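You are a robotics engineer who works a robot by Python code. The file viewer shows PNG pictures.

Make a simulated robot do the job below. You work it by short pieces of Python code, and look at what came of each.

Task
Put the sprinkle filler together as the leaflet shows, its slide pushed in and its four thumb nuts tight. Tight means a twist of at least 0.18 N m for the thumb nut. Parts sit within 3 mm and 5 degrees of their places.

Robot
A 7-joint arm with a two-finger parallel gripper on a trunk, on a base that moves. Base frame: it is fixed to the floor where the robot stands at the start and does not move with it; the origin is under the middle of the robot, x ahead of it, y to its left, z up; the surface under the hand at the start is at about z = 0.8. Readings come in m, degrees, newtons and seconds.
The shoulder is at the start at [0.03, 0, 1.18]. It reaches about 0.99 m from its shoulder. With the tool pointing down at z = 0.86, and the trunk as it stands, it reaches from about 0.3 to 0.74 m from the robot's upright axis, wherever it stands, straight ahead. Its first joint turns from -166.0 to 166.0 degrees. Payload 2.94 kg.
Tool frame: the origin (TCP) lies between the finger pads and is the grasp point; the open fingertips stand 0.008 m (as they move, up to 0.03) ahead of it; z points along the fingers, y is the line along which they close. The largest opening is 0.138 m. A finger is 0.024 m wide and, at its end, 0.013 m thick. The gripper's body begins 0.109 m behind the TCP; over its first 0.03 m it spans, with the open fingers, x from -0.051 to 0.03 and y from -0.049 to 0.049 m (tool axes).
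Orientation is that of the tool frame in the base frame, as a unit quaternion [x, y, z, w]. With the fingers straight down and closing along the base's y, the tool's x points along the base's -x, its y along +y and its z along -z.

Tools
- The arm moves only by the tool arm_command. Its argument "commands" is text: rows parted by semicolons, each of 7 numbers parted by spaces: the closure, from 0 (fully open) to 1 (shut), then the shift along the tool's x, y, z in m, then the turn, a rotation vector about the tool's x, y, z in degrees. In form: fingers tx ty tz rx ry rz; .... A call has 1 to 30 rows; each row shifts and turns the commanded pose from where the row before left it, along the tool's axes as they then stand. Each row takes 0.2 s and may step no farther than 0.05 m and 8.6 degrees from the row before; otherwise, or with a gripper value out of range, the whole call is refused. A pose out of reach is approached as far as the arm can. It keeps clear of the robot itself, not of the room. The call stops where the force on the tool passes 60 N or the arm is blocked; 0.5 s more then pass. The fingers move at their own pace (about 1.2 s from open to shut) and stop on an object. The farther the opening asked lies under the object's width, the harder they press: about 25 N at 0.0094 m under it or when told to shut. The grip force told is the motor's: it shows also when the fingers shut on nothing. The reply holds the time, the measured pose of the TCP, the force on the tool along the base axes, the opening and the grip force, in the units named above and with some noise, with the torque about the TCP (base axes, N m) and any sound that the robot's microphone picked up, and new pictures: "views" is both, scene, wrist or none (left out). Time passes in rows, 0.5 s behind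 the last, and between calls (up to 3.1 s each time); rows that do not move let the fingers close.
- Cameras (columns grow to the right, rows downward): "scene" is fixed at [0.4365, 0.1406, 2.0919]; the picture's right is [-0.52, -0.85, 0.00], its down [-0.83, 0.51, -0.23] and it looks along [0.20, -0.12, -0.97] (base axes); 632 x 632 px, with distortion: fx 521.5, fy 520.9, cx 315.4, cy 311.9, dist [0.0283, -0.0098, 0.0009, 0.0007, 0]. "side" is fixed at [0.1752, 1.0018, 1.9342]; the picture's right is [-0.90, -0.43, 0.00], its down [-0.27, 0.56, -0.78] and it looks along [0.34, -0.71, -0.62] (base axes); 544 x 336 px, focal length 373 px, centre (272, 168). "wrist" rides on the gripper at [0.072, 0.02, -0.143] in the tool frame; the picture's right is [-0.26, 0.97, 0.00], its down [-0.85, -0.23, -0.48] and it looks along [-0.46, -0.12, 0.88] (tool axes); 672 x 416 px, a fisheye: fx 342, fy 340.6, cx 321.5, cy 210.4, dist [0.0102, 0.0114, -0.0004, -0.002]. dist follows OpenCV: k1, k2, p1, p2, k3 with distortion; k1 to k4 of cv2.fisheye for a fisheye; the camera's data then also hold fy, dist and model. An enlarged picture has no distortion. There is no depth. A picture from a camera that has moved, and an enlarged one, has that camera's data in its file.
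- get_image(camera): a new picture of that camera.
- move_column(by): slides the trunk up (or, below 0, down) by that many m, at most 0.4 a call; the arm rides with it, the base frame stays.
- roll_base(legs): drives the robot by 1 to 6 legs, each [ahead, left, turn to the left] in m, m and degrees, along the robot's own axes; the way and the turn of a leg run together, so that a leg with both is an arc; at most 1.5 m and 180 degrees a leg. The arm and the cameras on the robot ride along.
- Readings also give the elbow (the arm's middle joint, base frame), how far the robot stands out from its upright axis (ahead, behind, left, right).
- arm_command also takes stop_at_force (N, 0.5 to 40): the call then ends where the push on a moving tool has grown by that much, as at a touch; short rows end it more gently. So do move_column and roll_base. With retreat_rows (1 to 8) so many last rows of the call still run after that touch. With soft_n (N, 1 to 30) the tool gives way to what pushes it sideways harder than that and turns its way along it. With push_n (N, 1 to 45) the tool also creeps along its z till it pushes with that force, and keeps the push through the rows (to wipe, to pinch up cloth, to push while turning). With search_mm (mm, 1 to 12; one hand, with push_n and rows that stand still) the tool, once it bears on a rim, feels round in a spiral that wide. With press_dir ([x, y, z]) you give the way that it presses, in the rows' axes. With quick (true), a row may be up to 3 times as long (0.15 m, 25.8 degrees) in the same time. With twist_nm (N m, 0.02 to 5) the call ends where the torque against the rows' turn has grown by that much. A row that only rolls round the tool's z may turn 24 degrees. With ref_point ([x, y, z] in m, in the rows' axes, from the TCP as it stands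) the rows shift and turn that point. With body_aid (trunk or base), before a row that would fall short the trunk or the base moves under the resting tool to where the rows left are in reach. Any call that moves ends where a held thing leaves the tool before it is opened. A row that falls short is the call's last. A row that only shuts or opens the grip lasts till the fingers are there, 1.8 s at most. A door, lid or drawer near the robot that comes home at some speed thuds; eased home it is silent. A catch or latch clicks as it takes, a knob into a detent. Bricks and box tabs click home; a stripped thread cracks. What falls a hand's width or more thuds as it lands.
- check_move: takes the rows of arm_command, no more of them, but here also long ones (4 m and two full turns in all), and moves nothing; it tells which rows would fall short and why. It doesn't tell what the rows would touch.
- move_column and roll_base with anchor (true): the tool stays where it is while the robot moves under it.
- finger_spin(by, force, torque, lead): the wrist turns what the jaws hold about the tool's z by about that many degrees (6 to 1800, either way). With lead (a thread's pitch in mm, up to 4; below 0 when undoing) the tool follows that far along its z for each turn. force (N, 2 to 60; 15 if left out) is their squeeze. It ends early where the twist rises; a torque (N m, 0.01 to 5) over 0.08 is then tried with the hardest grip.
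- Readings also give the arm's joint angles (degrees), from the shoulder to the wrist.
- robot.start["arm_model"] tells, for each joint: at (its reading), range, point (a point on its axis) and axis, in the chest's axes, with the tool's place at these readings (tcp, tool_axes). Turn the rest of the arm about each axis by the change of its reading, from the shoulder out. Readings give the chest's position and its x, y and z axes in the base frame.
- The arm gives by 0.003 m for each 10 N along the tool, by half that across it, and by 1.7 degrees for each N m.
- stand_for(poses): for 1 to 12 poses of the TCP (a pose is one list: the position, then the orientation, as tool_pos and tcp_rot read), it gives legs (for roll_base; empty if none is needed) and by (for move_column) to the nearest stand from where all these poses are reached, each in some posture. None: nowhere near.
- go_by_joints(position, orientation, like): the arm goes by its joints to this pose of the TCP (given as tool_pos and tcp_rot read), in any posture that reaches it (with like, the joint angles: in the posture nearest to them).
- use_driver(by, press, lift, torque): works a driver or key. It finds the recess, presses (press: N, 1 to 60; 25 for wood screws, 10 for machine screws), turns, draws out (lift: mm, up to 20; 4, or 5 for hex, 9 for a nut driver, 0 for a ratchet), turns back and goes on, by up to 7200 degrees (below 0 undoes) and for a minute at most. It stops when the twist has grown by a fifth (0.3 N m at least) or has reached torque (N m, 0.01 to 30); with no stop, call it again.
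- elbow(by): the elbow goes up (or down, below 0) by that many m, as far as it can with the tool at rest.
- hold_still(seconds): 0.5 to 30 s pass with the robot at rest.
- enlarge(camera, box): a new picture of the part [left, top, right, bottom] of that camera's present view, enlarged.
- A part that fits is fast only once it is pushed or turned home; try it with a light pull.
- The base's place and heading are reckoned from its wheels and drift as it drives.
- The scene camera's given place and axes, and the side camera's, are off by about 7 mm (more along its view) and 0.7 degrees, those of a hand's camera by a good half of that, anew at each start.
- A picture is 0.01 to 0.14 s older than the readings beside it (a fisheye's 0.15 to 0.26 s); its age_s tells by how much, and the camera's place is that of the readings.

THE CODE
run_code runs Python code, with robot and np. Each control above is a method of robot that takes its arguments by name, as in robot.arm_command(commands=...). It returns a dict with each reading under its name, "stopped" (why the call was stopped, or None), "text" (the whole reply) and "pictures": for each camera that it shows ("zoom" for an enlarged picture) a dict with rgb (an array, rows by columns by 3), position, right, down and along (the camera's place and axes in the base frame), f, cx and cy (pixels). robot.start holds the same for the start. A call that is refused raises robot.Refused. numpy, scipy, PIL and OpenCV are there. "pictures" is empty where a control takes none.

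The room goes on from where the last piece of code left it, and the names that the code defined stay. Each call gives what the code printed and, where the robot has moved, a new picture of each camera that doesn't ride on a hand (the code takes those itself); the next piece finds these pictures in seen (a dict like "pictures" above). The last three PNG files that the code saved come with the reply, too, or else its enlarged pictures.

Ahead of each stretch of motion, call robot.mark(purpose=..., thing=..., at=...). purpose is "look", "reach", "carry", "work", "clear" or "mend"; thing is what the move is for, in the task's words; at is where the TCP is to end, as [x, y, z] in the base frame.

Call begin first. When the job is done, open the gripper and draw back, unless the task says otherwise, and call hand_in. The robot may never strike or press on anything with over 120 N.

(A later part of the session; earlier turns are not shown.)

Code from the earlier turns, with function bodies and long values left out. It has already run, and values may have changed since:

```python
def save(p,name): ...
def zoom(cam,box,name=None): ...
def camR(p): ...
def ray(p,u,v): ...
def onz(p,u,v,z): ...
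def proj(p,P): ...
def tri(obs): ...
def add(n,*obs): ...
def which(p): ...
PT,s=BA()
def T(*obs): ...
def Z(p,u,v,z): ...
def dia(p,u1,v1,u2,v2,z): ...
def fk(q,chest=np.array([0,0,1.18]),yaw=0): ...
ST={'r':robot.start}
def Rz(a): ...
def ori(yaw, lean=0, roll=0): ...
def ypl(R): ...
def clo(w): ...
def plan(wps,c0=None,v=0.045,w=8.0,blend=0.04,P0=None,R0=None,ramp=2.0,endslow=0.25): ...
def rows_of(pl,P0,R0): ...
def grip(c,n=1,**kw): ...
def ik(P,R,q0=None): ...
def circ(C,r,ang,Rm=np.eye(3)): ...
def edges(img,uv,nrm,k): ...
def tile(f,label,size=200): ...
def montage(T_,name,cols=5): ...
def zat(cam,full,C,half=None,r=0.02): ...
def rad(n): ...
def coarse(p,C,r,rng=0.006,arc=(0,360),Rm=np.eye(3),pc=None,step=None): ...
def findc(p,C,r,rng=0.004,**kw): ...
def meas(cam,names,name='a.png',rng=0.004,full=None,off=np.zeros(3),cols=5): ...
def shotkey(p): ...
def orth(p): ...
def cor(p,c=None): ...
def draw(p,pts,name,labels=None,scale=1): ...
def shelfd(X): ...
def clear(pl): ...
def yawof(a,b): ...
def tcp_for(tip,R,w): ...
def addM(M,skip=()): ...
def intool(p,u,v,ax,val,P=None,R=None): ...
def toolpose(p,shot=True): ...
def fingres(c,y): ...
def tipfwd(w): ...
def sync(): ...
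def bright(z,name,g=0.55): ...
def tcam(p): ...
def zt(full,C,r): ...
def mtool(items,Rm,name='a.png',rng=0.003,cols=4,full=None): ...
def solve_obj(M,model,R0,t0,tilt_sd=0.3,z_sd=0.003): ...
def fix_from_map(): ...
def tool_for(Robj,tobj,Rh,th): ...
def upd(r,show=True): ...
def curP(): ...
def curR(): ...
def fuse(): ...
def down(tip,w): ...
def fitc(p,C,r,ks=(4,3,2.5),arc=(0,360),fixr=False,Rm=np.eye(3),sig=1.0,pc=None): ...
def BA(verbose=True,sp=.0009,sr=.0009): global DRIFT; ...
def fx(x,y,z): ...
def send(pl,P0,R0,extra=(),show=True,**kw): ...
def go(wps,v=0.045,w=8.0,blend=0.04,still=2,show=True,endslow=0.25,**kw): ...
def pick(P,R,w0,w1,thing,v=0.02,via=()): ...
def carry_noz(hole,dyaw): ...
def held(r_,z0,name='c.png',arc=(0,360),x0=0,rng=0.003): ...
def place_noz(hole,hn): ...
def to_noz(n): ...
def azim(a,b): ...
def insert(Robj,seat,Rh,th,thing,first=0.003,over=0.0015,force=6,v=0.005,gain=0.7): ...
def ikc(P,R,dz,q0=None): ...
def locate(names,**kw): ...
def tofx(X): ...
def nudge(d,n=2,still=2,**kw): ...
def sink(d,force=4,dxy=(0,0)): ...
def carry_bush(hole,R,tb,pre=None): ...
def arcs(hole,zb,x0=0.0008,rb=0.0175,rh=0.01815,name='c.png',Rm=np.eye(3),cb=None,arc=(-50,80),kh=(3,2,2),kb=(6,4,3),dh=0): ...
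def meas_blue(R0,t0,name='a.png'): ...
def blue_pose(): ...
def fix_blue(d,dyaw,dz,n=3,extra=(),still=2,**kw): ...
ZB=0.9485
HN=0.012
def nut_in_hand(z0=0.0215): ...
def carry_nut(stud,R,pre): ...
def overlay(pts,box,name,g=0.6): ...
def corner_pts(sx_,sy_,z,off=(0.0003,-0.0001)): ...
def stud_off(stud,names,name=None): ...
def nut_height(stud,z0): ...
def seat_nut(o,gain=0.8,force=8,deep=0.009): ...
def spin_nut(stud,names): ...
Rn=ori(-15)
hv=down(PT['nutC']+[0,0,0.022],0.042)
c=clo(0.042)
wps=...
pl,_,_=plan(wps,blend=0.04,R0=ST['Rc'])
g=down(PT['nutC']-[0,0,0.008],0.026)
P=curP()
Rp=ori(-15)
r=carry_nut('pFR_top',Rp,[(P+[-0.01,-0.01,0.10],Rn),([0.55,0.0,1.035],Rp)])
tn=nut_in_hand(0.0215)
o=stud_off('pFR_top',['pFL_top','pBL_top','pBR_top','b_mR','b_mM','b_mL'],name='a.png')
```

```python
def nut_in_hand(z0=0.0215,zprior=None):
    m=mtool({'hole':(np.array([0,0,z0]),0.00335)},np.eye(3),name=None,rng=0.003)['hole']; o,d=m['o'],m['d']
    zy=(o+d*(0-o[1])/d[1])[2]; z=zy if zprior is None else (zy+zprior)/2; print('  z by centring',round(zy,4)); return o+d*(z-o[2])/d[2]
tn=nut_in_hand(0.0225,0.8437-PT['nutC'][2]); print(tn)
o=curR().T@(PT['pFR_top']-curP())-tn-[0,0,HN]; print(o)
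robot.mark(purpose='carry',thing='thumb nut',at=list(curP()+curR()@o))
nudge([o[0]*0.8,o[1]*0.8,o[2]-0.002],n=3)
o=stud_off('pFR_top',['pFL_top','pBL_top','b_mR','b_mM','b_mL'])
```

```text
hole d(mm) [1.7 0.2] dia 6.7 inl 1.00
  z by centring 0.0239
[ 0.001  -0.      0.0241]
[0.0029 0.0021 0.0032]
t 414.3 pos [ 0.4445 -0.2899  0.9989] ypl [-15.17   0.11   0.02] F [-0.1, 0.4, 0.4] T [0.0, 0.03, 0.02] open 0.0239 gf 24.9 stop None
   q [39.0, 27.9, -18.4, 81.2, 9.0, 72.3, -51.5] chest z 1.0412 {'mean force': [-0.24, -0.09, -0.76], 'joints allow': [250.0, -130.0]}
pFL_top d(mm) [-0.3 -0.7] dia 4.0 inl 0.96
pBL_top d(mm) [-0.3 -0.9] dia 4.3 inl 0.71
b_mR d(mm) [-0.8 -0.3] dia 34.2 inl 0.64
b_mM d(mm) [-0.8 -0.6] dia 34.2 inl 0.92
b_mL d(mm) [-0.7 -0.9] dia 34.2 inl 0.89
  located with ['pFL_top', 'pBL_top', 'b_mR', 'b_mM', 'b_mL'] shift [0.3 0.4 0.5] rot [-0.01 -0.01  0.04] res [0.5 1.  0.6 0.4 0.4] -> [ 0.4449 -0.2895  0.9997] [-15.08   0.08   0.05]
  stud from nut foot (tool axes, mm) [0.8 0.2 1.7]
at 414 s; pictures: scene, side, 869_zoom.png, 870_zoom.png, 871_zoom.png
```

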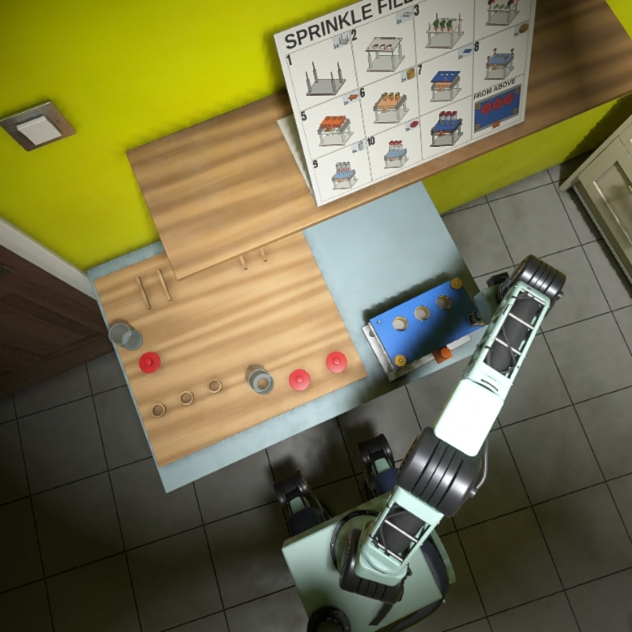

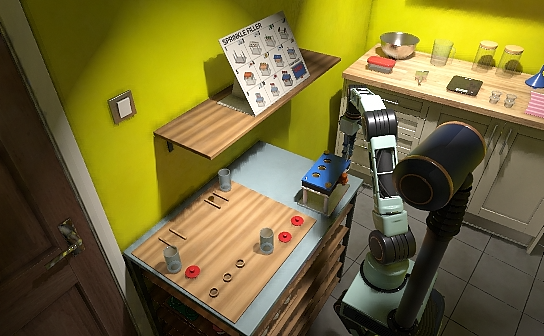

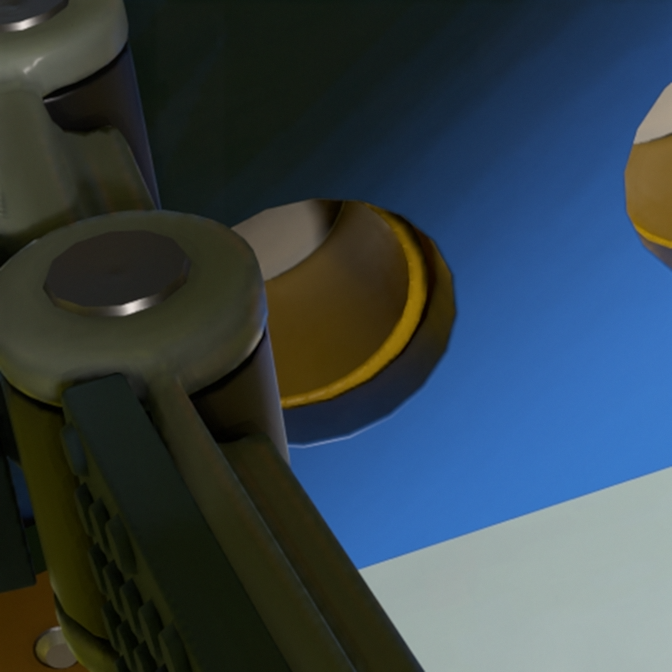

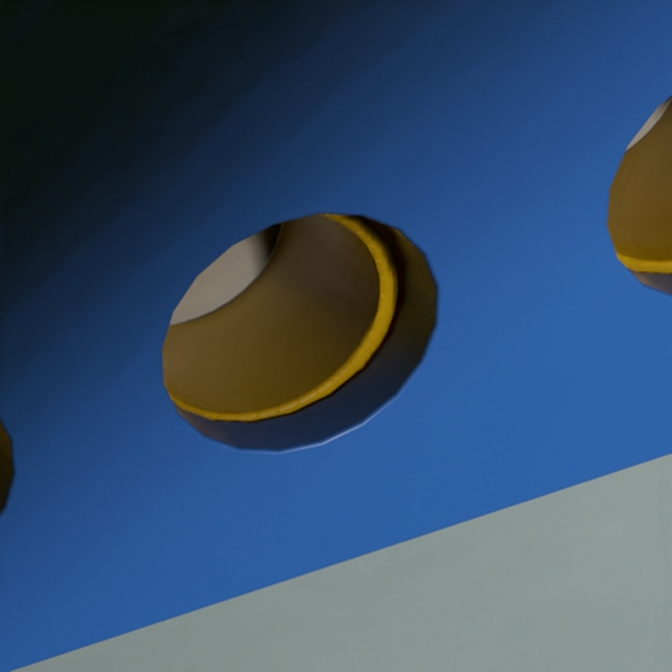

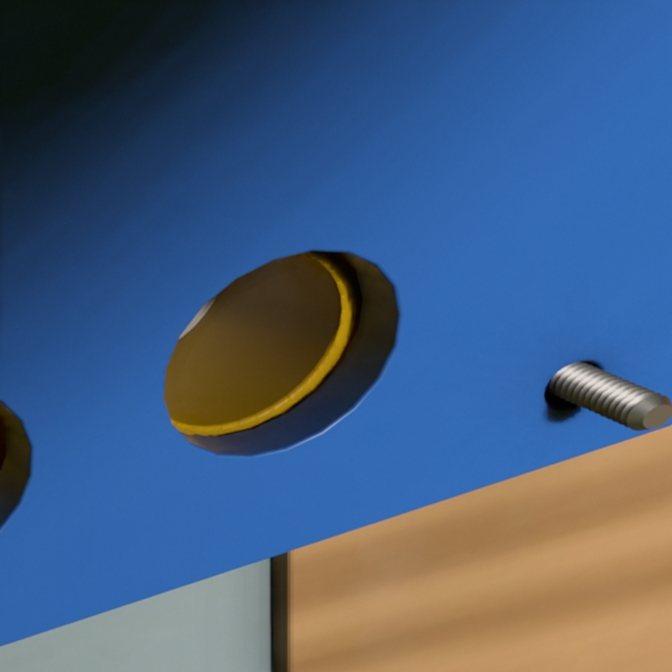

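```python
r=seat_nut(o)
upd(robot.hold_still(seconds=0.5),False) if False else None
fuse(); print('tool',curP())
depth=PT['pFR_top'][2]-(curP()[2]-tn[2]-HN); print('nut is on by mm',depth*1000)
def spin_nut(stud,names,s):
    robot.mark(purpose='work',thing='thumb nut',at=list(np.r_[PT[stud][:2],ZB+HN+0.021]))
    dz=max(0,curP()[2]-0.9865)
    if np.hypot(s[0],s[1])>0.0007 or dz>0.0015:
        c=clo(0.034); r=robot.arm_command(commands='%.4f 0 0 0 0 0 0; %.4f 0 0 0 0 0 0; %.4f %.5f %.5f %.5f 0 0 0'%(c,c,c,s[0]*0.85,s[1]*0.85,dz)); upd(r,False)
    tot=0
    for i in range(3):
        r=robot.finger_spin(by=1800,lead=1.0,torque=0.26); upd(r); tot+=r['fingers rolled']
        if r['stopped']: break
    ST['Rc']=curR(); ST['c']=clo(r['opening']); print('rolled',tot)
    M=locate([stud]+names,name=None); return nut_height(stud,0.9605)
if depth>0.005:
    zn=spin_nut('pFR_top',['pFL_top','pBL_top','pBR_top','b_mR','b_mM'],tn)
bright(zoom('wrist',[260,130,390,250]),'c.png')
```

```text
t 416.3 pos [ 0.4443 -0.2909  0.9874] ypl [-15.06   0.11   0.02] F [0.2, -3.2, 1.5] T [0.04, -0.02, 0.0] open 0.0239 gf 24.6 stop None
   q [38.9, 28.1, -18.3, 82.5, 9.0, 70.6, -51.6] chest z 1.0413 {'joints allow': [260.0, -130.0]}
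tool [ 0.444  -0.2897  0.9882]
nut is on by mm 9.80346604858684
t 484.3 pos [ 0.4422 -0.2897  0.9812] ypl [104.13  -1.22   0.07] F [0.0, 0.0, -0.6] T [0.01, -0.01, -0.04] open 0.0372 gf 0.1 stop None
   q [14.4, 38.0, -57.6, 84.5, 32.5, 74.2, 172.6] chest z 1.0412 {'mean force': [-0.06, -0.13, 0.19], 'fingers roll': 1320.0, 'strokes': 8}
t 505.8 pos [ 0.4446 -0.289   0.9803] ypl [178.29  -0.7    0.68] F [-0.1, -0.4, 0.2] T [-0.03, 0.0, 0.01] open 0.0372 gf 0.1 stop the twist at the wrist rose to the torque asked for
   q [23.8, 32.0, -41.1, 84.5, 22.2, 70.7, 105.7] chest z 1.0412 {'mean force': [0.22, 0.01, -0.01], 'fingers roll': 148.0, 'strokes': 3}
rolled 1468.0
pFR_top d(mm) [0.7 0.2] dia 4.0 inl 1.00
pFL_top d(mm) [0.8 0.4] dia 4.0 inl 0.90
b_mR d(mm) [0.8 0.3] dia 34.3 inl 0.67
b_mM d(mm) [0.8 0.1] dia 34.4 inl 0.74
  located with ['pFR_top', 'pFL_top', 'b_mR', 'b_mM'] shift [-0.7 -0.2 -0.1] rot [-0.    0.    0.01] res [0.2 0.2 0.5 0.4] -> [ 0.4444 -0.2887  0.981 ] [178.21  -0.75   0.74]
hole d(mm) [-0.1 -0.1] dia 6.7 inl 1.00
  nut top z 0.9606 side miss [-0.     -0.0001] tool z 0.981 stud in tool [-0.0014  0.      0.0191]
at 506 s; pictures: scene, side, b.png, c.png
```

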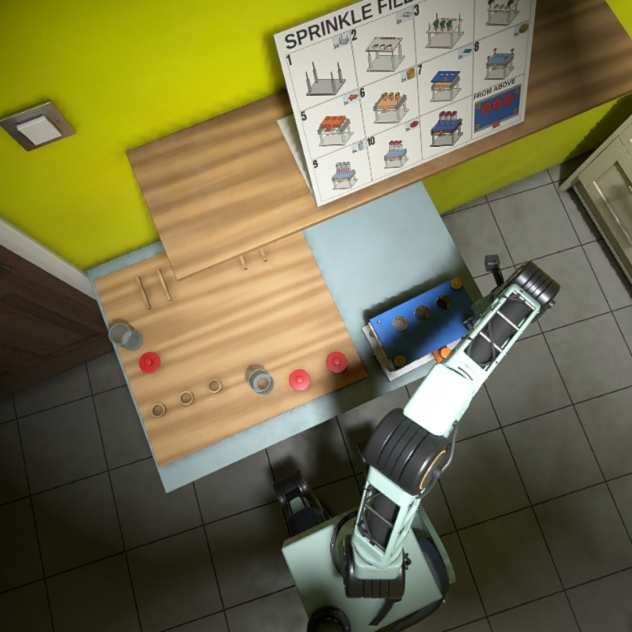

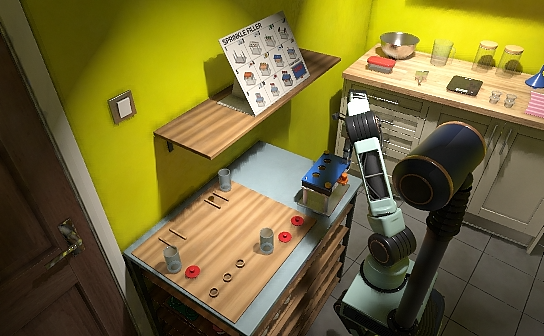

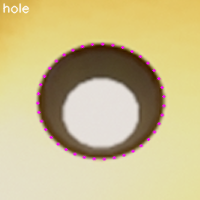

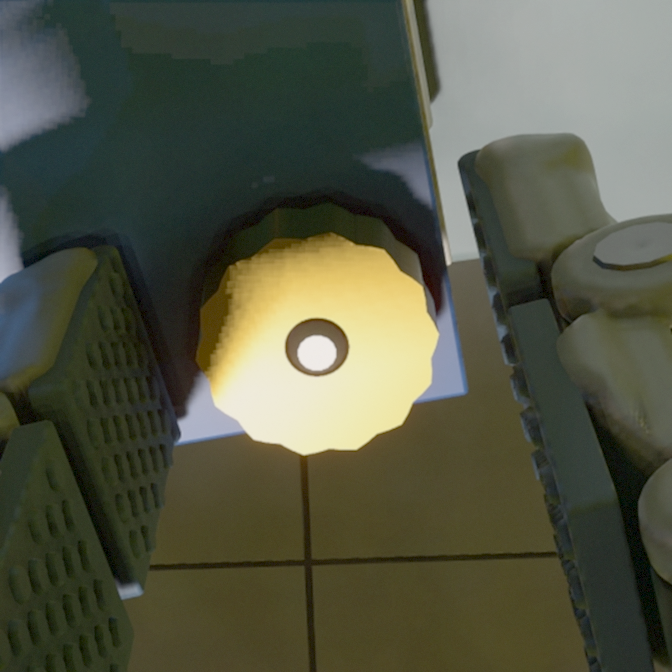

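```python
KT=np.array([0.012,0,tipfwd(0.010)])
def tK(K,R): return np.array(K)-R@KT
P=curP(); ych=-8.0; Rk=ori(ych,38); dch=Rz(ych)[:,0]; c=clo(0.011)
hv=tK(np.r_[(PT['nutD']-dch*0.045)[:2],0.838],Rk); print(hv,PT['nutD'])
wps=[(np.r_[P[:2],1.025],ori(-176),clo(0.04)),([0.56,-0.10,1.025],ori(-95),clo(0.03)),([0.68,0.05,0.95],ori(-15,22),c),(hv+[-0.06,0.008,0.025],Rk,c),(hv,Rk,c)]
pl,_,_=plan(wps,blend=0.04,R0=ST['Rc'],w=8.4); print(len(pl)); o=clear(pl)
pl2=go(wps,blend=0.04,w=8.4,still=0) if False else None
print(robot.check_move(commands='; '.join(rows_of(pl,curP(),ST['Rc'])[:30]))['text'])
```

```text
[0.8821 0.0516 0.8686] [0.9353 0.0441 0.8195]
28
min shelf clearance [0.179 0.173 0.166 0.16  0.156 0.154 0.154 0.155 0.152 0.145 0.139 0.129
 0.119 0.11  0.104 0.1   0.097 0.095 0.096 0.099 0.103 0.102 0.097 0.089
 0.08  0.065 0.056 0.054] ik err 0.0 q end [  2.  41.  -0.  90.   9.  11. -11.]
every row is in reach
at 506 s; pictures: scene, side
```

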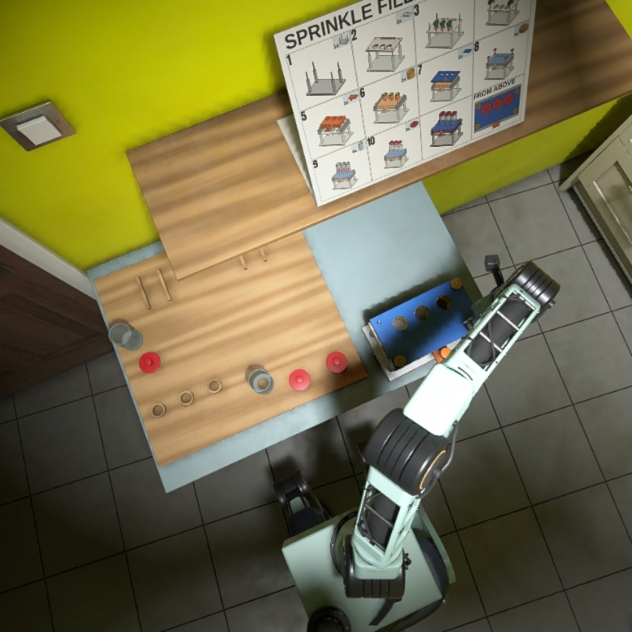

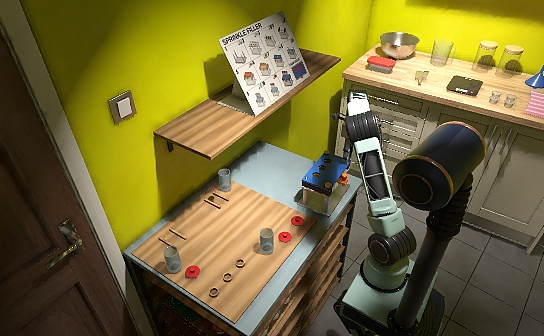

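```python
Rk=ori(ych,37.5)
hv=tK(np.r_[(PT['nutD']+dch*0.008)[:2],0.838],Rk); print(hv)
wps=[(np.r_[P[:2],1.025],ori(-176),clo(0.04)),([0.56,-0.10,1.025],ori(-95),clo(0.03)),([0.68,0.05,0.93],ori(-15,14),c),([0.83,0.055,0.875],ori(ych,29),c),(hv,Rk,c)]
pl,_,_=plan(wps,blend=0.04,R0=ST['Rc'],w=8.4,endslow=0.15); print(len(pl)); o=clear(pl); print([int(x[2][5]) for x in o])
assert min(x[0] for x in o)>0.018
robot.mark(purpose='reach',thing='last thumb nut',at=list(hv))
# stop once on the way, before the shelf, to see where the elbow has gone
r=go(wps[:3],blend=0.04,w=8.4,still=0,endslow=0.5)
print(r['elbow'])
```

```text
[0.9349 0.0441 0.8687]
29
min shelf clearance [0.179 0.173 0.166 0.16  0.156 0.154 0.154 0.155 0.152 0.145 0.139 0.128
 0.116 0.105 0.096 0.089 0.085 0.083 0.084 0.087 0.091 0.083 0.067 0.05
 0.04  0.034 0.029 0.028 0.027] ik err 0.0 q end [ 2. 49. -0. 75.  5. 19. -6.]
[71, 75, 74, 73, 73, 72, 72, 71, 71, 71, 71, 69, 66, 63, 60, 57, 53, 50, 47, 44, 42, 38, 32, 27, 22, 20, 19, 18, 18]
t 510.9 pos [0.6797 0.05   0.9305] ypl [-14.93  13.91  -0.03] F [0.6, 0.3, 0.6] T [-0.02, 0.01, -0.01] open 0.015 gf 0.7 stop None
   q [2.6, 19.0, -3.3, 106.8, 1.2, 40.3, 0.1] chest z 1.0412 {'joints allow': [220.0, -220.0]}
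[0.3253, 0.1438, 1.3703]
at 511 s; pictures: scene, side
```

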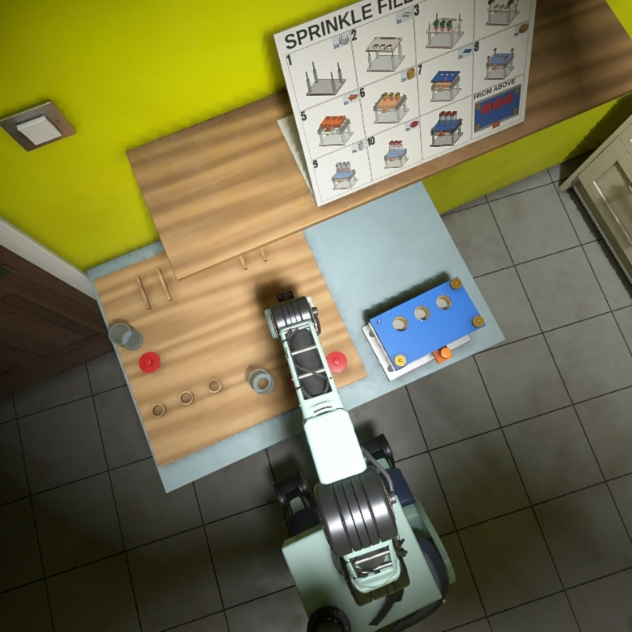

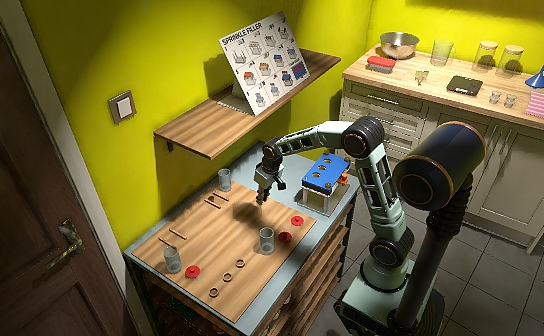

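```python
fuse()
r=go(wps[3:],blend=0.04,v=0.035,endslow=0.15)
Wk=robot.get_image(camera='wrist')['pictures']['wrist']; save(Wk,'b.png')
M=locate(['nutD'],name=None)
zk=zoom('wrist',[200,60,440,220]); bright(zk,'c.png',0.6)
zoom('side',[170,110,330,230],'a.png')
```

```text
t 513.4 pos [0.9347 0.0439 0.8675] ypl [-7.98 37.67 -0.07] F [-0.3, -0.1, 0.1] T [0.02, -0.04, 0.02] open 0.0118 gf 0.1 stop None
   q [2.4, 49.2, 0.9, 75.2, 2.5, 18.0, -4.6] chest z 1.0412 {'mean force': [0.08, -0.38, -0.03], 'joints allow': [220.0, -210.0]}
nutD d(mm) [ 2.6 -1.3] dia 6.9 inl 0.88
  located with ['nutD'] shift [-0.7  0.7 -1.4] rot [0. 0. 0.] res [0.3] -> [0.9346 0.0443 0.8659] [-8.05 37.65 -0.04]
at 513 s; pictures: scene, side, b.png, c.png, a.png
```

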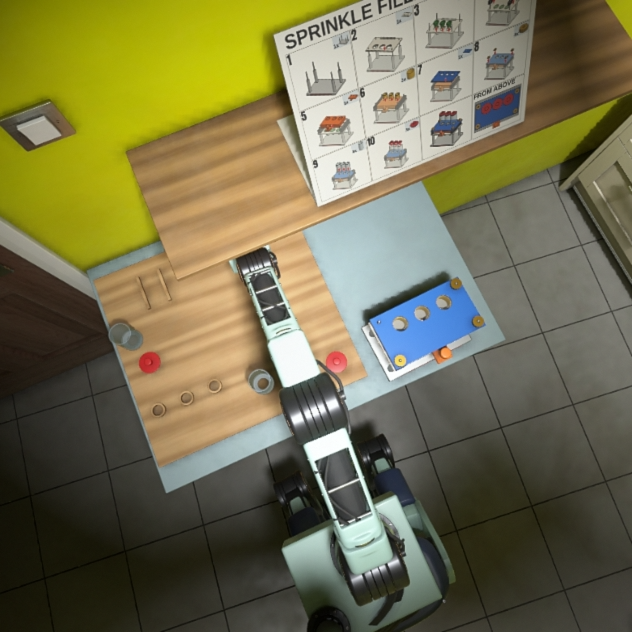

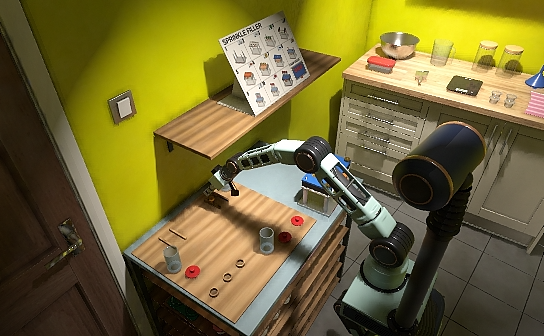

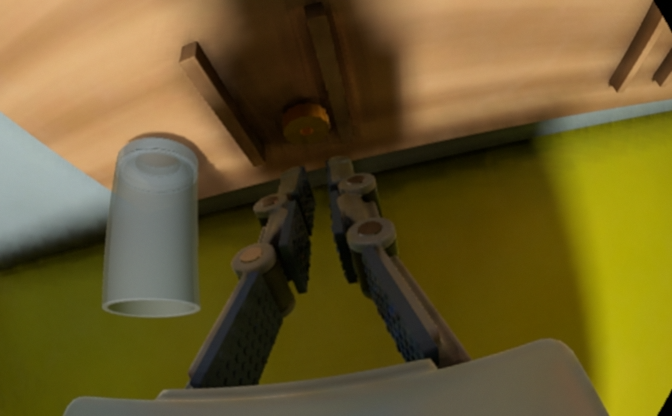

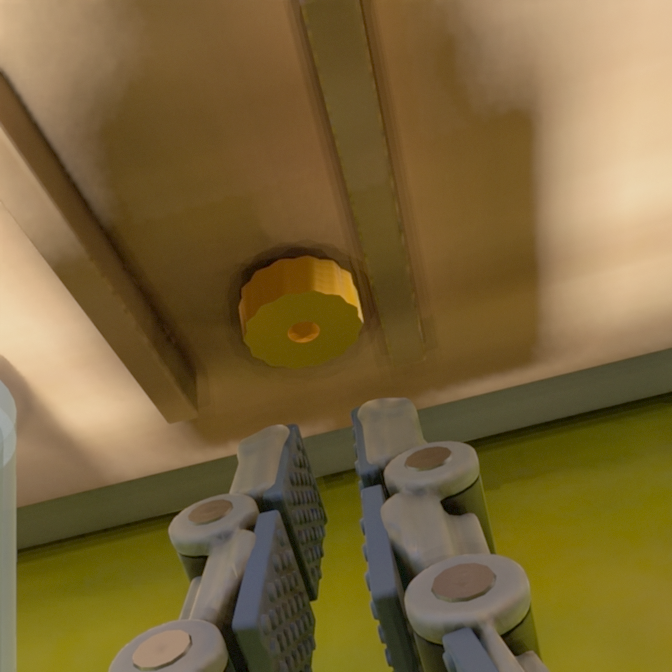

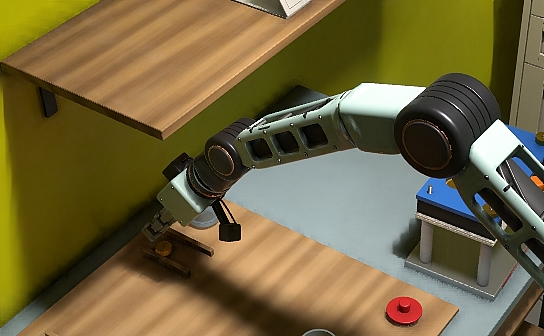

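```python
def wz(p,u,v,z,P=None,R=None):
    P=curP() if P is None else P; R=curR() if R is None else R; pc=tcam(p); o=P+R@pc['position']; d=R@ray(pc,u,v); return o+d*(z-o[2])/d[2]
fuse(); Pf=curP(); ST['est']=((Pf+np.array([0.9346,0.0443,0.8659]))/2,curR())
nD=wz(zk,303.5,332,0.8195); print('nut',nD)
RC=Rz(ych)
def ch_(X): return RC.T@(X-nD)
for z in (0.8175,):
    print('left rib inner',ch_(wz(zk,303,0,z)),ch_(wz(zk,388,360,z)),'outer',ch_(wz(zk,360,0,z)),ch_(wz(zk,424,355,z)))
    print('right rib top inner',ch_(wz(zk,0,130,z)),ch_(wz(zk,197,416,z)),'outer',ch_(wz(zk,0,203,z)),ch_(wz(zk,168,423,z)))
print('right rib foot',ch_(wz(zk,0,70,0.8075)),ch_(wz(zk,195,372,0.8075)),'board back',ch_(wz(zk,200,462,0.8075)),ch_(wz(zk,500,392,0.8075)))
print('ribs near ends',ch_(wz(Wk,181,62,.8175)),ch_(wz(Wk,194,58,.8175)),ch_(wz(Wk,307,19,.8175)),ch_(wz(Wk,327,15,.8175)))
zh=zoom('wrist',[85,120,225,330]); bright(zh,'a.png',0.8); PHk=(curP(),curR())
```

```text
nut [0.9365 0.0434 0.8195]
left rib inner [-0.0676  0.0178 -0.002 ] [ 0.0204  0.0154 -0.002 ] outer [-0.0651  0.0255 -0.002 ] [ 0.0221  0.0238 -0.002 ]
right rib top inner [-0.0628 -0.0314 -0.002 ] [ 0.0228 -0.0325 -0.002 ] outer [-0.0505 -0.0391 -0.002 ] [ 0.0226 -0.0399 -0.002 ]
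right rib foot [-0.0651 -0.0301 -0.012 ] [ 0.0192 -0.0307 -0.012 ] board back [ 0.0596 -0.0448 -0.012 ] [ 0.0626  0.0422 -0.012 ]
ribs near ends [-0.0683 -0.0374 -0.002 ] [-0.0677 -0.0315 -0.002 ] [-0.0682  0.0175 -0.002 ] [-0.0676  0.0254 -0.002 ]
at 513 s; pictures: a.png
```

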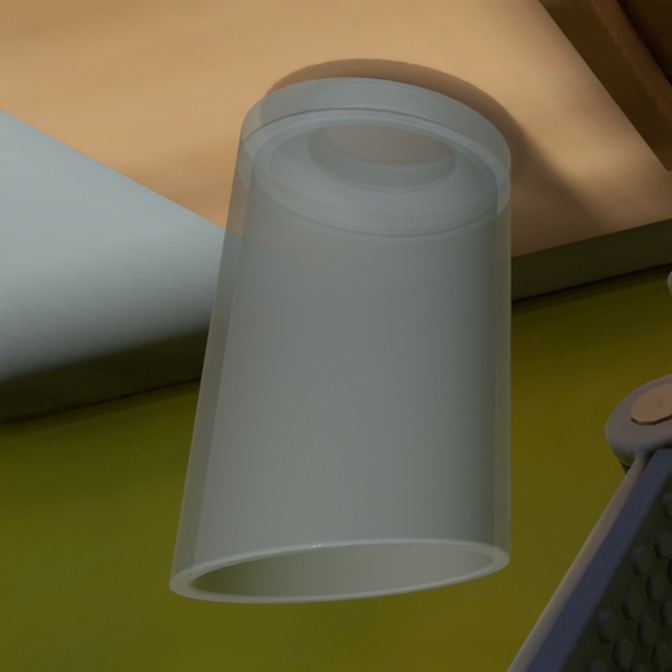

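```python
def Kc(x,y,z): return np.r_[(nD+RC@[x,y,0])[:2],z]
c=ST['c']; R1=ori(ych+4,38); R2_=ori(ych+4,33)
wps=[(tK(Kc(0.029,-0.0075,0.829),R1),R1,c),(tK(Kc(0.029,-0.0075,0.812),R1),R1,c),(tK(Kc(-0.02,-0.007,0.812),R1),R1,c),(tK(Kc(-0.085,-0.0065,0.812),R2_),R2_,c)]
pl,_,_=plan(wps,v=0.012,blend=0.004,R0=ST['Rc']); o=clear(pl); print([int(x[2][5]) for x in o]); assert min(x[0] for x in o)>0.015
robot.mark(purpose='work',thing='last thumb nut (rake it out from between the strips)',at=list(wps[-1][0]))
r=go(wps,v=0.012,blend=0.004,stop_at_force=8,endslow=0.5)
save(robot.get_image(camera='wrist')['pictures']['wrist'],'b.png')
zk=zoom('wrist',[240,100,400,230]); bright(zk,'c.png',0.6)
```

```text
min shelf clearance [0.029 0.03  0.031 0.039 0.045 0.048 0.053 0.057 0.061 0.063 0.065 0.067
 0.07  0.072 0.073] ik err 0.0 q end [  4.  41.  -0.  94.  21.  14. -27.]
[18, 19, 21, 20, 18, 16, 15, 13, 12, 12, 13, 13, 13, 13, 13]
t 519.9 pos [0.8455 0.0472 0.846 ] ypl [-4.16 33.03 -0.08] F [-0.3, -0.1, 0.7] T [0.02, -0.03, 0.01] open 0.0118 gf 0.1 stop None
   q [9.1, 40.6, 6.8, 94.0, 2.2, 12.9, -11.4] chest z 1.0412 {'mean force': [0.09, 0.34, 0.47], 'joints allow': [240.0, -220.0]}
at 520 s; pictures: scene, side, b.png, c.png
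```

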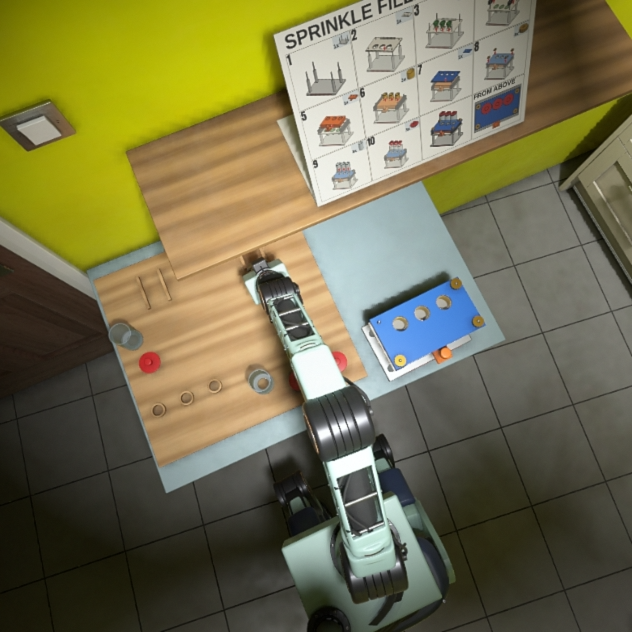

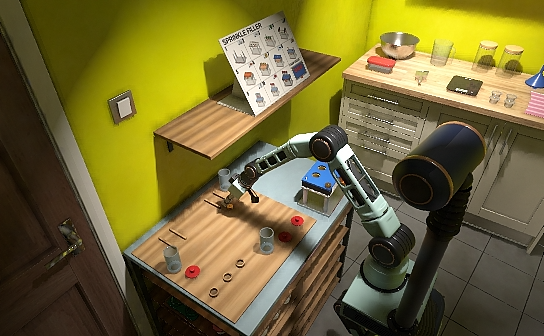

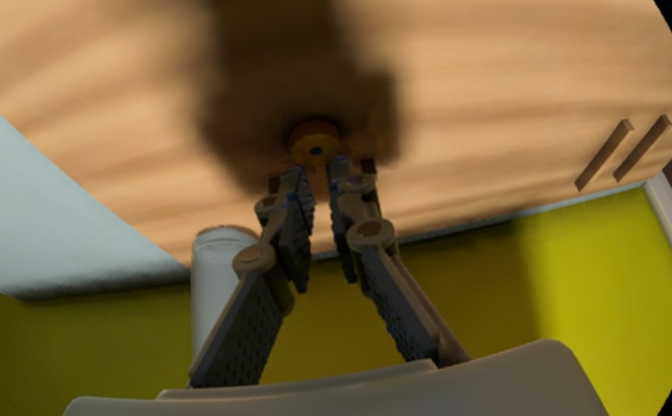

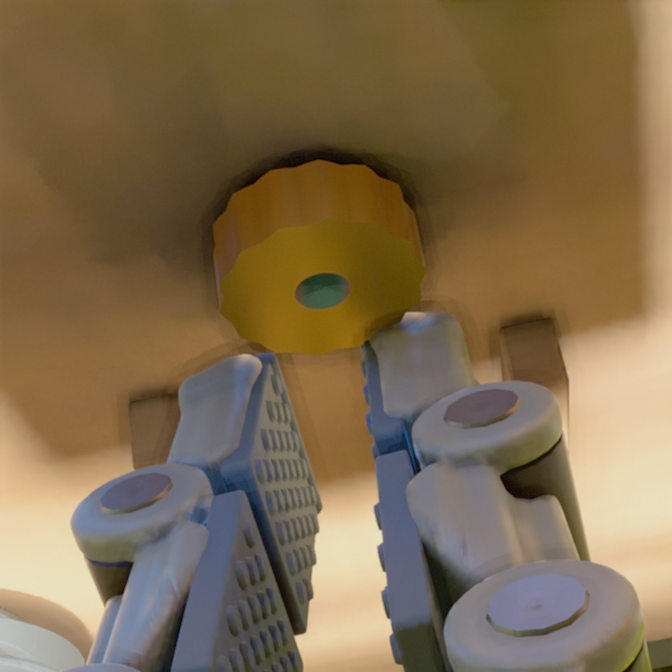

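```python
fuse(); K0=curP()+curR()@KT; print(K0)
Ra=ori(-4,18); Rb=ori(-4,0)
wps=[(tK([0.775,K0[1]-0.003,0.8122],Ra),Ra,c),(tK([0.69,K0[1]-0.007,0.8115],Rb),Rb,c)]
pl,_,_=plan(wps,v=0.016,w=3.5,blend=0.01,R0=ST['Rc']); o=clear(pl); assert min(x[0] for x in o)>0.02
print([round((p+r_@KT)[2],4) for p,r_,_ in pl])
robot.mark(purpose='work',thing='last thumb nut (draw it to the open board)',at=list(wps[-1][0]))
r=go(wps,v=0.016,w=3.5,blend=0.01,endslow=0.2)
fuse(); zN=curP()[2]-0.8195
m=mtool({'hole':(np.array([0.024,0,zN]),0.00335)},np.eye(3),name='a.png',rng=0.007,cols=1)['hole']; print(m['C'])
zk=zoom('wrist',[240,100,400,230]); bright(zk,'c.png',0.6)
```

```text
[0.852  0.0477 0.8149]
min shelf clearance [0.068 0.064 0.059 0.055 0.051 0.048 0.044 0.041 0.039 0.037 0.036 0.036] ik err 0.0 q end [  6.  38.  -0.  91.   0.  51. -11.]
[np.float64(0.8146), np.float64(0.814), np.float64(0.8134), np.float64(0.8128), np.float64(0.8123), np.float64(0.812), np.float64(0.8117), np.float64(0.8115), np.float64(0.8114), np.float64(0.8114), np.float64(0.8115), np.float64(0.8115)]
t 522.8 pos [0.7025 0.0383 0.8402] ypl [-4.01 -0.22 -0.24] F [0.3, 0.0, -0.3] T [-0.03, -0.02, 0.01] open 0.0118 gf 0.0 stop None
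   q [7.2, 37.9, 1.7, 90.9, -1.6, 51.3, -9.3] chest z 1.0412 {'mean force': [-0.07, 0.03, 0.04], 'joints allow': [220.0, -200.0]}
hole d(mm) [-1.7  0. ] dia 6.8 inl 1.00
[0.0223 0.     0.0211]
at 523 s; pictures: scene, side, a.png, c.png
```

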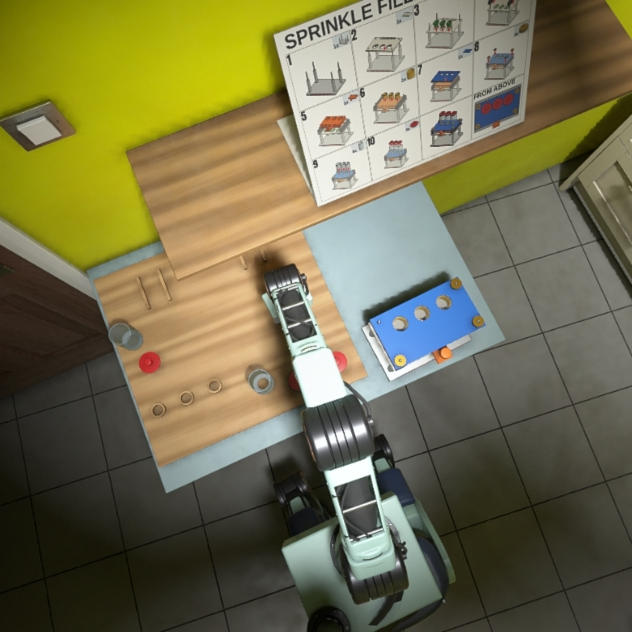

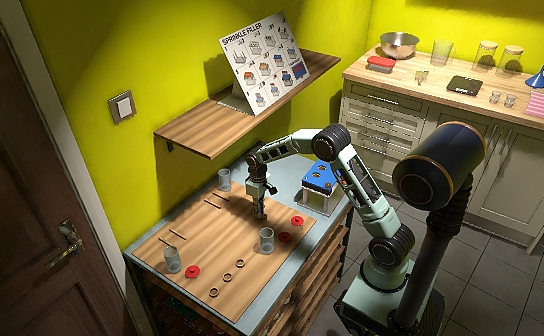

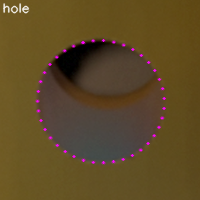

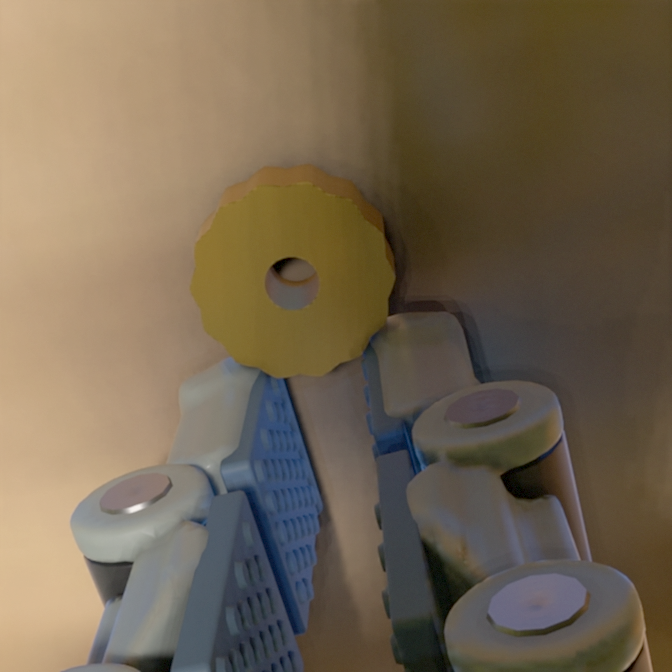

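```python
P=curP(); Rc=ST['Rc']; g=P+Rc@[0.0228,0,0]
robot.mark(purpose='reach',thing='last thumb nut',at=list(g))
c0,c1=clo(0.042),clo(0.008)
pl=[(P,Rc,c0),(P,Rc,c0),(P,Rc,c0)]+[(P+(g-P)*t,Rc,c0) for t in (0.3,0.7,0.95,1,1)]+[(g,Rc,c1)]*3
r=send(pl,P,Rc); assert 0.023<r['opening']<0.028
fuse(); tn=nut_in_hand(0.021,curP()[2]-0.8195); print(tn); P=curP(); Rp=ori(-40)
r=carry_nut('pBL_top',Rp,[(P+[-0.005,0,0.04],Rc),([0.625,-0.01,1.02],ori(-25))])
save(robot.get_image(camera='wrist')['pictures']['wrist'],'b.png')
o=stud_off('pBL_top',['pFL_top','pFR_top','pBR_top','b_mL','b_mM','b_mR','lidA_k'],name='a.png')
zz=overlay(corner_pts(1,1,ZB),[275,130,385,240],'c.png')
```

```text
t 526.0 pos [0.6776 0.0396 0.8389] ypl [-4.01 -0.11 -0.12] F [-0.4, 0.2, -0.7] T [0.05, 0.03, 0.02] open 0.0258 gf 24.7 stop None
   q [7.8, 34.9, 1.7, 96.5, -1.5, 48.7, -9.9] chest z 1.0412 {'mean force': [0.1, 0.12, 0.04], 'joints allow': [230.0, -200.0]}
hole d(mm) [-0.9 -0.1] dia 6.8 inl 1.00
  z by centring 0.0203
[-0.0005  0.      0.0202]
t 528.5 pos [ 0.5587 -0.1036  0.9995] ypl [-39.88   0.19  -0.18] F [0.3, -0.4, -0.5] T [-0.01, 0.02, 0.06] open 0.0258 gf 25.0 stop None
   q [19.3, 17.0, -10.2, 96.3, 3.1, 66.8, 1.2] chest z 1.0412 {'mean force': [-0.1, -0.49, -0.73], 'joints allow': [180.0, -180.0]}
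pFL_top d(mm) [ 0.1 -0.2] dia 4.0 inl 1.00
pFR_top d(mm) [ 0.1 -0.8] dia 4.1 inl 0.94
pBR_top d(mm) [ 0.2 -0.4] dia 4.1 inl 0.96
b_mL d(mm) [ 0.2 -0.1] dia 34.4 inl 0.62
b_mM d(mm) [ 0.2 -0. ] dia 34.3 inl 0.78
b_mR d(mm) [0.1 0. ] dia 34.3 inl 1.00
lidA_k d(mm) [-0.8 -0.2] dia 17.7 inl 0.69
  located with ['pFL_top', 'pFR_top', 'pBR_top', 'b_mL', 'b_mM', 'b_mR', 'lidA_k'] shift [-0.   0.1  0.1] rot [ 0.03 -0.06 -0.06] res [0.5 0.8 0.5 0.7 0.4 0.5 1.7] -> [ 0.5589 -0.1032  0.9996] [-40.01   0.18  -0.11]
  stud from nut foot (tool axes, mm) [-0.1 -1.8  5.4]
at 529 s; pictures: scene, side, b.png, a.png, c.png
```

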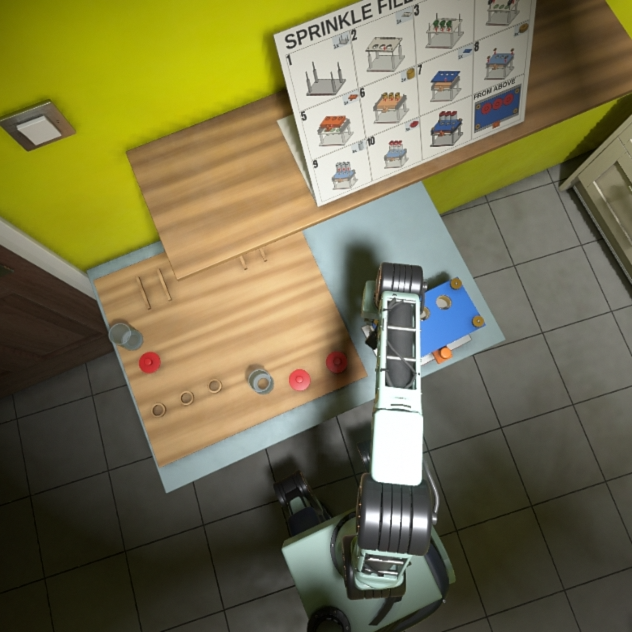

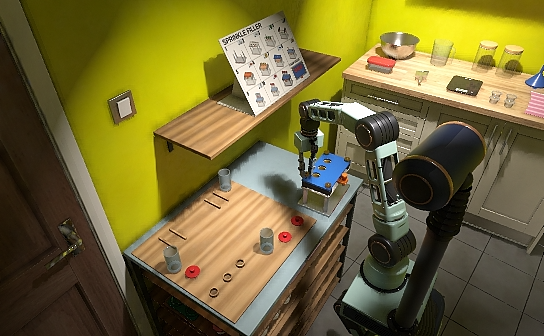

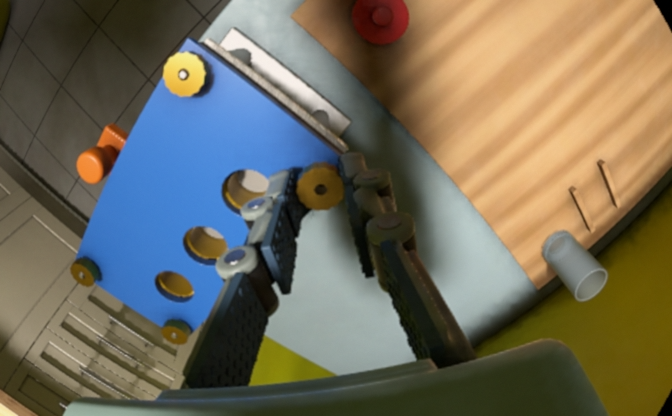

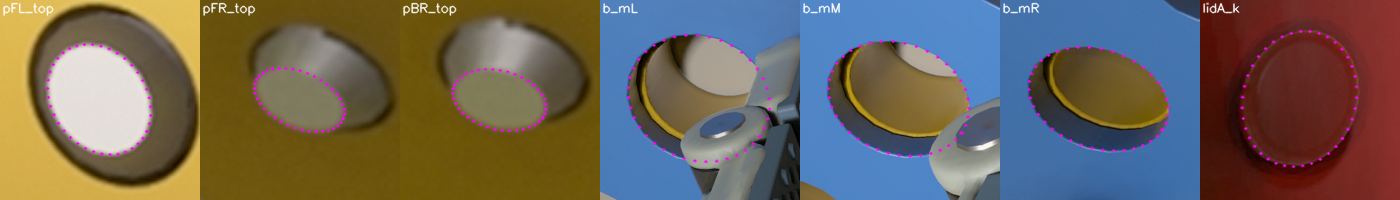

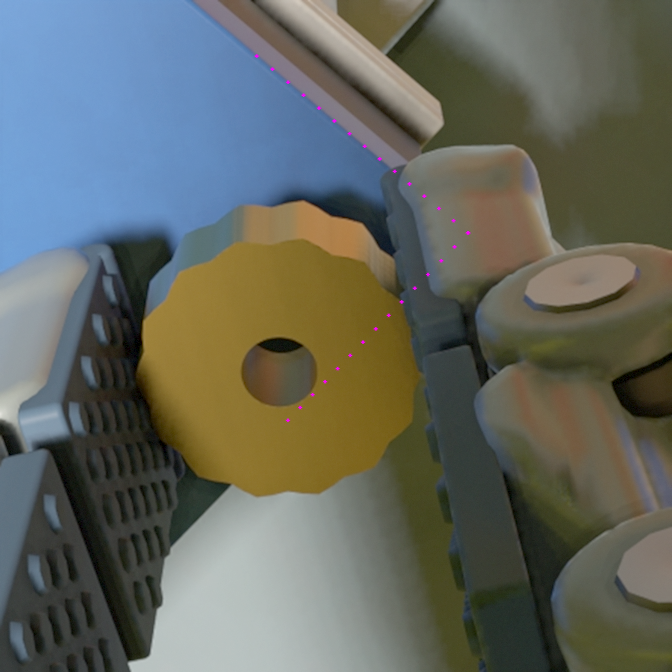

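```python
robot.mark(purpose='carry',thing='last thumb nut',at=list(curP()+curR()@o))
nudge([o[0]*0.8,o[1]*0.8,o[2]-0.002],n=3)
o=stud_off('pBL_top',['pFL_top','pFR_top','pBR_top','b_mM','b_mR'])
assert np.hypot(o[0],o[1])<0.0016
r=seat_nut(o,deep=0.0078)
fuse(); depth=PT['pBL_top'][2]-(curP()[2]-tn[2]-HN); print('tool',curP(),'nut is on by mm',depth*1000)
bright(zoom('wrist',[260,130,390,250]),'c.png')
```

```text
t 529.6 pos [ 0.5583 -0.1056  0.9958] ypl [-39.88   0.19  -0.18] F [-0.2, 0.5, -0.2] T [0.03, 0.0, 0.04] open 0.0258 gf 24.7 stop None
   q [19.5, 17.1, -10.2, 96.5, 3.1, 66.5, 0.9] chest z 1.0412 {'mean force': [0.08, -0.13, -0.29], 'joints allow': [180.0, -180.0]}
pFL_top d(mm) [-0.3 -0.9] dia 4.0 inl 1.00
pFR_top d(mm) [-0.5 -1.8] dia 4.1 inl 0.94
pBR_top d(mm) [-0.1 -1.4] dia 4.1 inl 0.96
b_mM d(mm) [-0.2 -0.8] dia 34.4 inl 0.75
b_mR d(mm) [-0.3 -0.8] dia 34.3 inl 0.93
  located with ['pFL_top', 'pFR_top', 'pBR_top', 'b_mM', 'b_mR'] shift [ 0.2  0.7 -0.4] rot [ 0.01 -0.02 -0.01] res [0.4 1.  0.2 0.5 0.8] -> [ 0.558  -0.1046  0.9965] [-39.94   0.15  -0.11]
  stud from nut foot (tool axes, mm) [ 0.  -0.1  2.3]
t 531.6 pos [ 0.5571 -0.1055  0.9852] ypl [-39.88   0.08  -0.22] F [0.0, -0.1, -2.2] T [0.02, 0.03, 0.03] open 0.0258 gf 24.8 stop None
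   q [19.6, 17.7, -10.2, 97.6, 3.2, 64.9, 0.8] chest z 1.0412 {'joints allow': [220.0, -180.0]}
tool [ 0.5571 -0.1052  0.9856] nut is on by mm 8.594476926054085
at 532 s; pictures: scene, side, c.png
```

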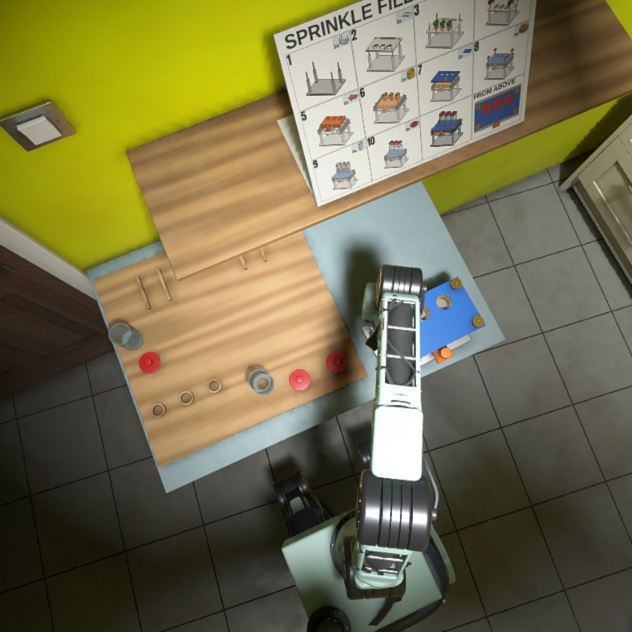

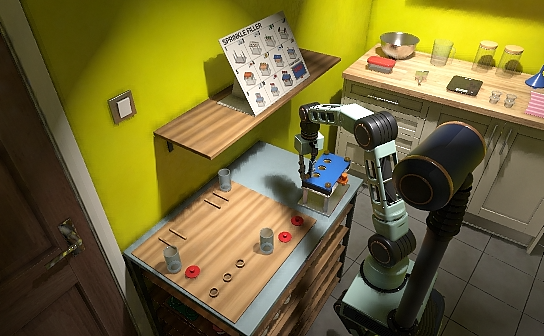

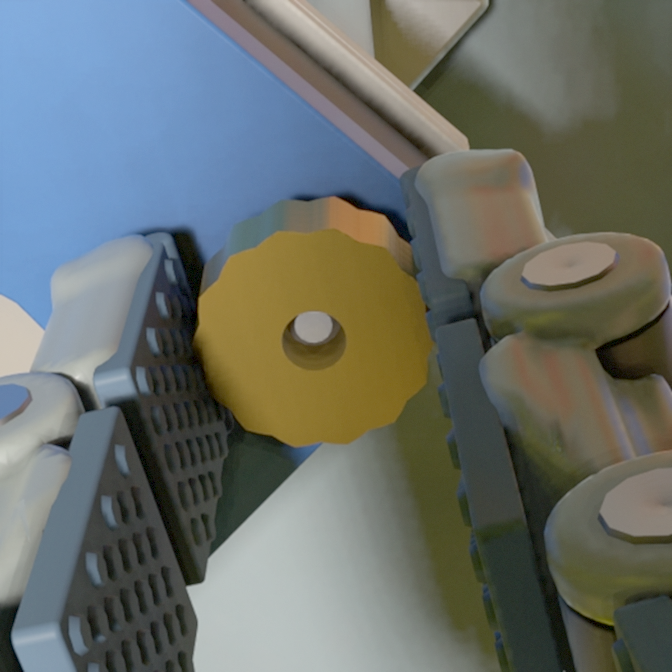

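```python
print(curP(), ypl(curR()), ST['c'], tn)
```

```text
[ 0.5571 -0.1052  0.9856] [-39.9335   0.1007  -0.171 ] 0.942 [-0.0005  0.      0.0202]
at 532 s; pictures: none, as the robot has not moved
```

```python
robot.mark(purpose='work',thing='thumb nut',at=list(np.r_[PT['pBL_top'][:2],ZB+HN+0.021]))
c=clo(0.034)
r=robot.arm_command(commands='%.4f 0 0 0 0 0 0; %.4f 0 0 0 0 0 0; %.4f -0.0003 0 -0.0012 0 0 0'%(c,c,c)); upd(r); ST['c']=c
zn=spin_nut('pBL_top',['pFL_top','pFR_top','pBR_top','b_mM','b_mR'],np.array([0,0,0.02]))
print(ST['r']['text'])
```

```text
t 532.7 pos [ 0.5583 -0.1053  0.9856] ypl [-39.88   0.04  -0.11] F [0.4, 1.1, 0.6] T [0.0, 0.04, 0.02] open 0.0335 gf 0.0 stop None
   q [19.6, 17.7, -10.2, 97.4, 3.2, 65.0, 0.8] chest z 1.0412 {'joints allow': [220.0, -180.0]}
t 601.0 pos [ 0.5586 -0.1063  0.9828] ypl [118.82  -0.08  -0.31] F [0.3, -0.4, 0.1] T [-0.01, 0.02, 0.0] open 0.039 gf 0.1 stop None
   q [-24.3, 39.3, -76.9, 97.5, 39.8, 75.9, 172.3] chest z 1.0414 {'mean force': [-0.03, 0.37, 0.02], 'fingers roll': 1280.0, 'strokes': 8}
t 630.2 pos [ 0.5583 -0.106   0.9821] ypl [-90.81   0.    -0.49] F [-0.1, -0.2, 0.0] T [0.0, 0.02, 0.0] open 0.0393 gf 0.1 stop the twist at the wrist rose to the torque asked for
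   q [-2.6, 21.9, -38.6, 97.2, 14.4, 66.4, 42.4] chest z 1.0414 {'mean force': [-0.09, -0.12, 0.13], 'fingers roll': 184.0, 'strokes': 4}
rolled 1464.0
pBL_top d(mm) [-0.5 -0.3] dia 4.1 inl 1.00
pFL_top d(mm) [-0.4 -0.2] dia 4.0 inl 1.00
b_mM d(mm) [-0.5  0.4] dia 34.2 inl 0.92
  located with ['pBL_top', 'pFL_top', 'b_mM'] shift [0.6 0.3 0.4] rot [-0.01 -0.    0.01] res [0.6 0.2 0.8] -> [ 0.5586 -0.1052  0.9826] [-90.82   0.04  -0.45]
hole d(mm) [0.1 0.2] dia 6.5 inl 0.72
  nut top z 0.9601 side miss [ 0. -0.] tool z 0.9826 stud in tool [ 0.0001 -0.0001  0.0207]
clock: 630.2
tool_pos: [0.5583, -0.106, 0.9821]
tcp_rot: [0.712, 0.702, -0.003, -0.003]
ft_force: [-0.1, -0.2, 0.0]
mean force: [-0.09, -0.12, 0.13]
wrist_torque: [0.0, 0.02, 0.0]
opening: 0.0393
gripper_force: 0.1
joint angles: [-2.6, 21.9, -38.6, 97.2, 14.4, 66.4, 42.4]
elbow: [0.3317, 0.1416, 1.3664]
trunk travel left (down, up): [-0.262, 0.192]
robot x, y, heading: [0.1485, 0.1818, -8.5]
stands out: [0.501, 0.283, 0.283, 0.283]
chest position: [0.1473, 0.181, 1.0414]
chest axes: [[0.9891, -0.1474, 0.0], [0.1474, 0.9891, 0.0], [0.0, 0.0, 1.0]]
fingers rolled: 184.0
strokes: 4
stopped: the twist at the wrist rose to the torque asked for
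at 630 s; pictures: scene, side, b.png
```

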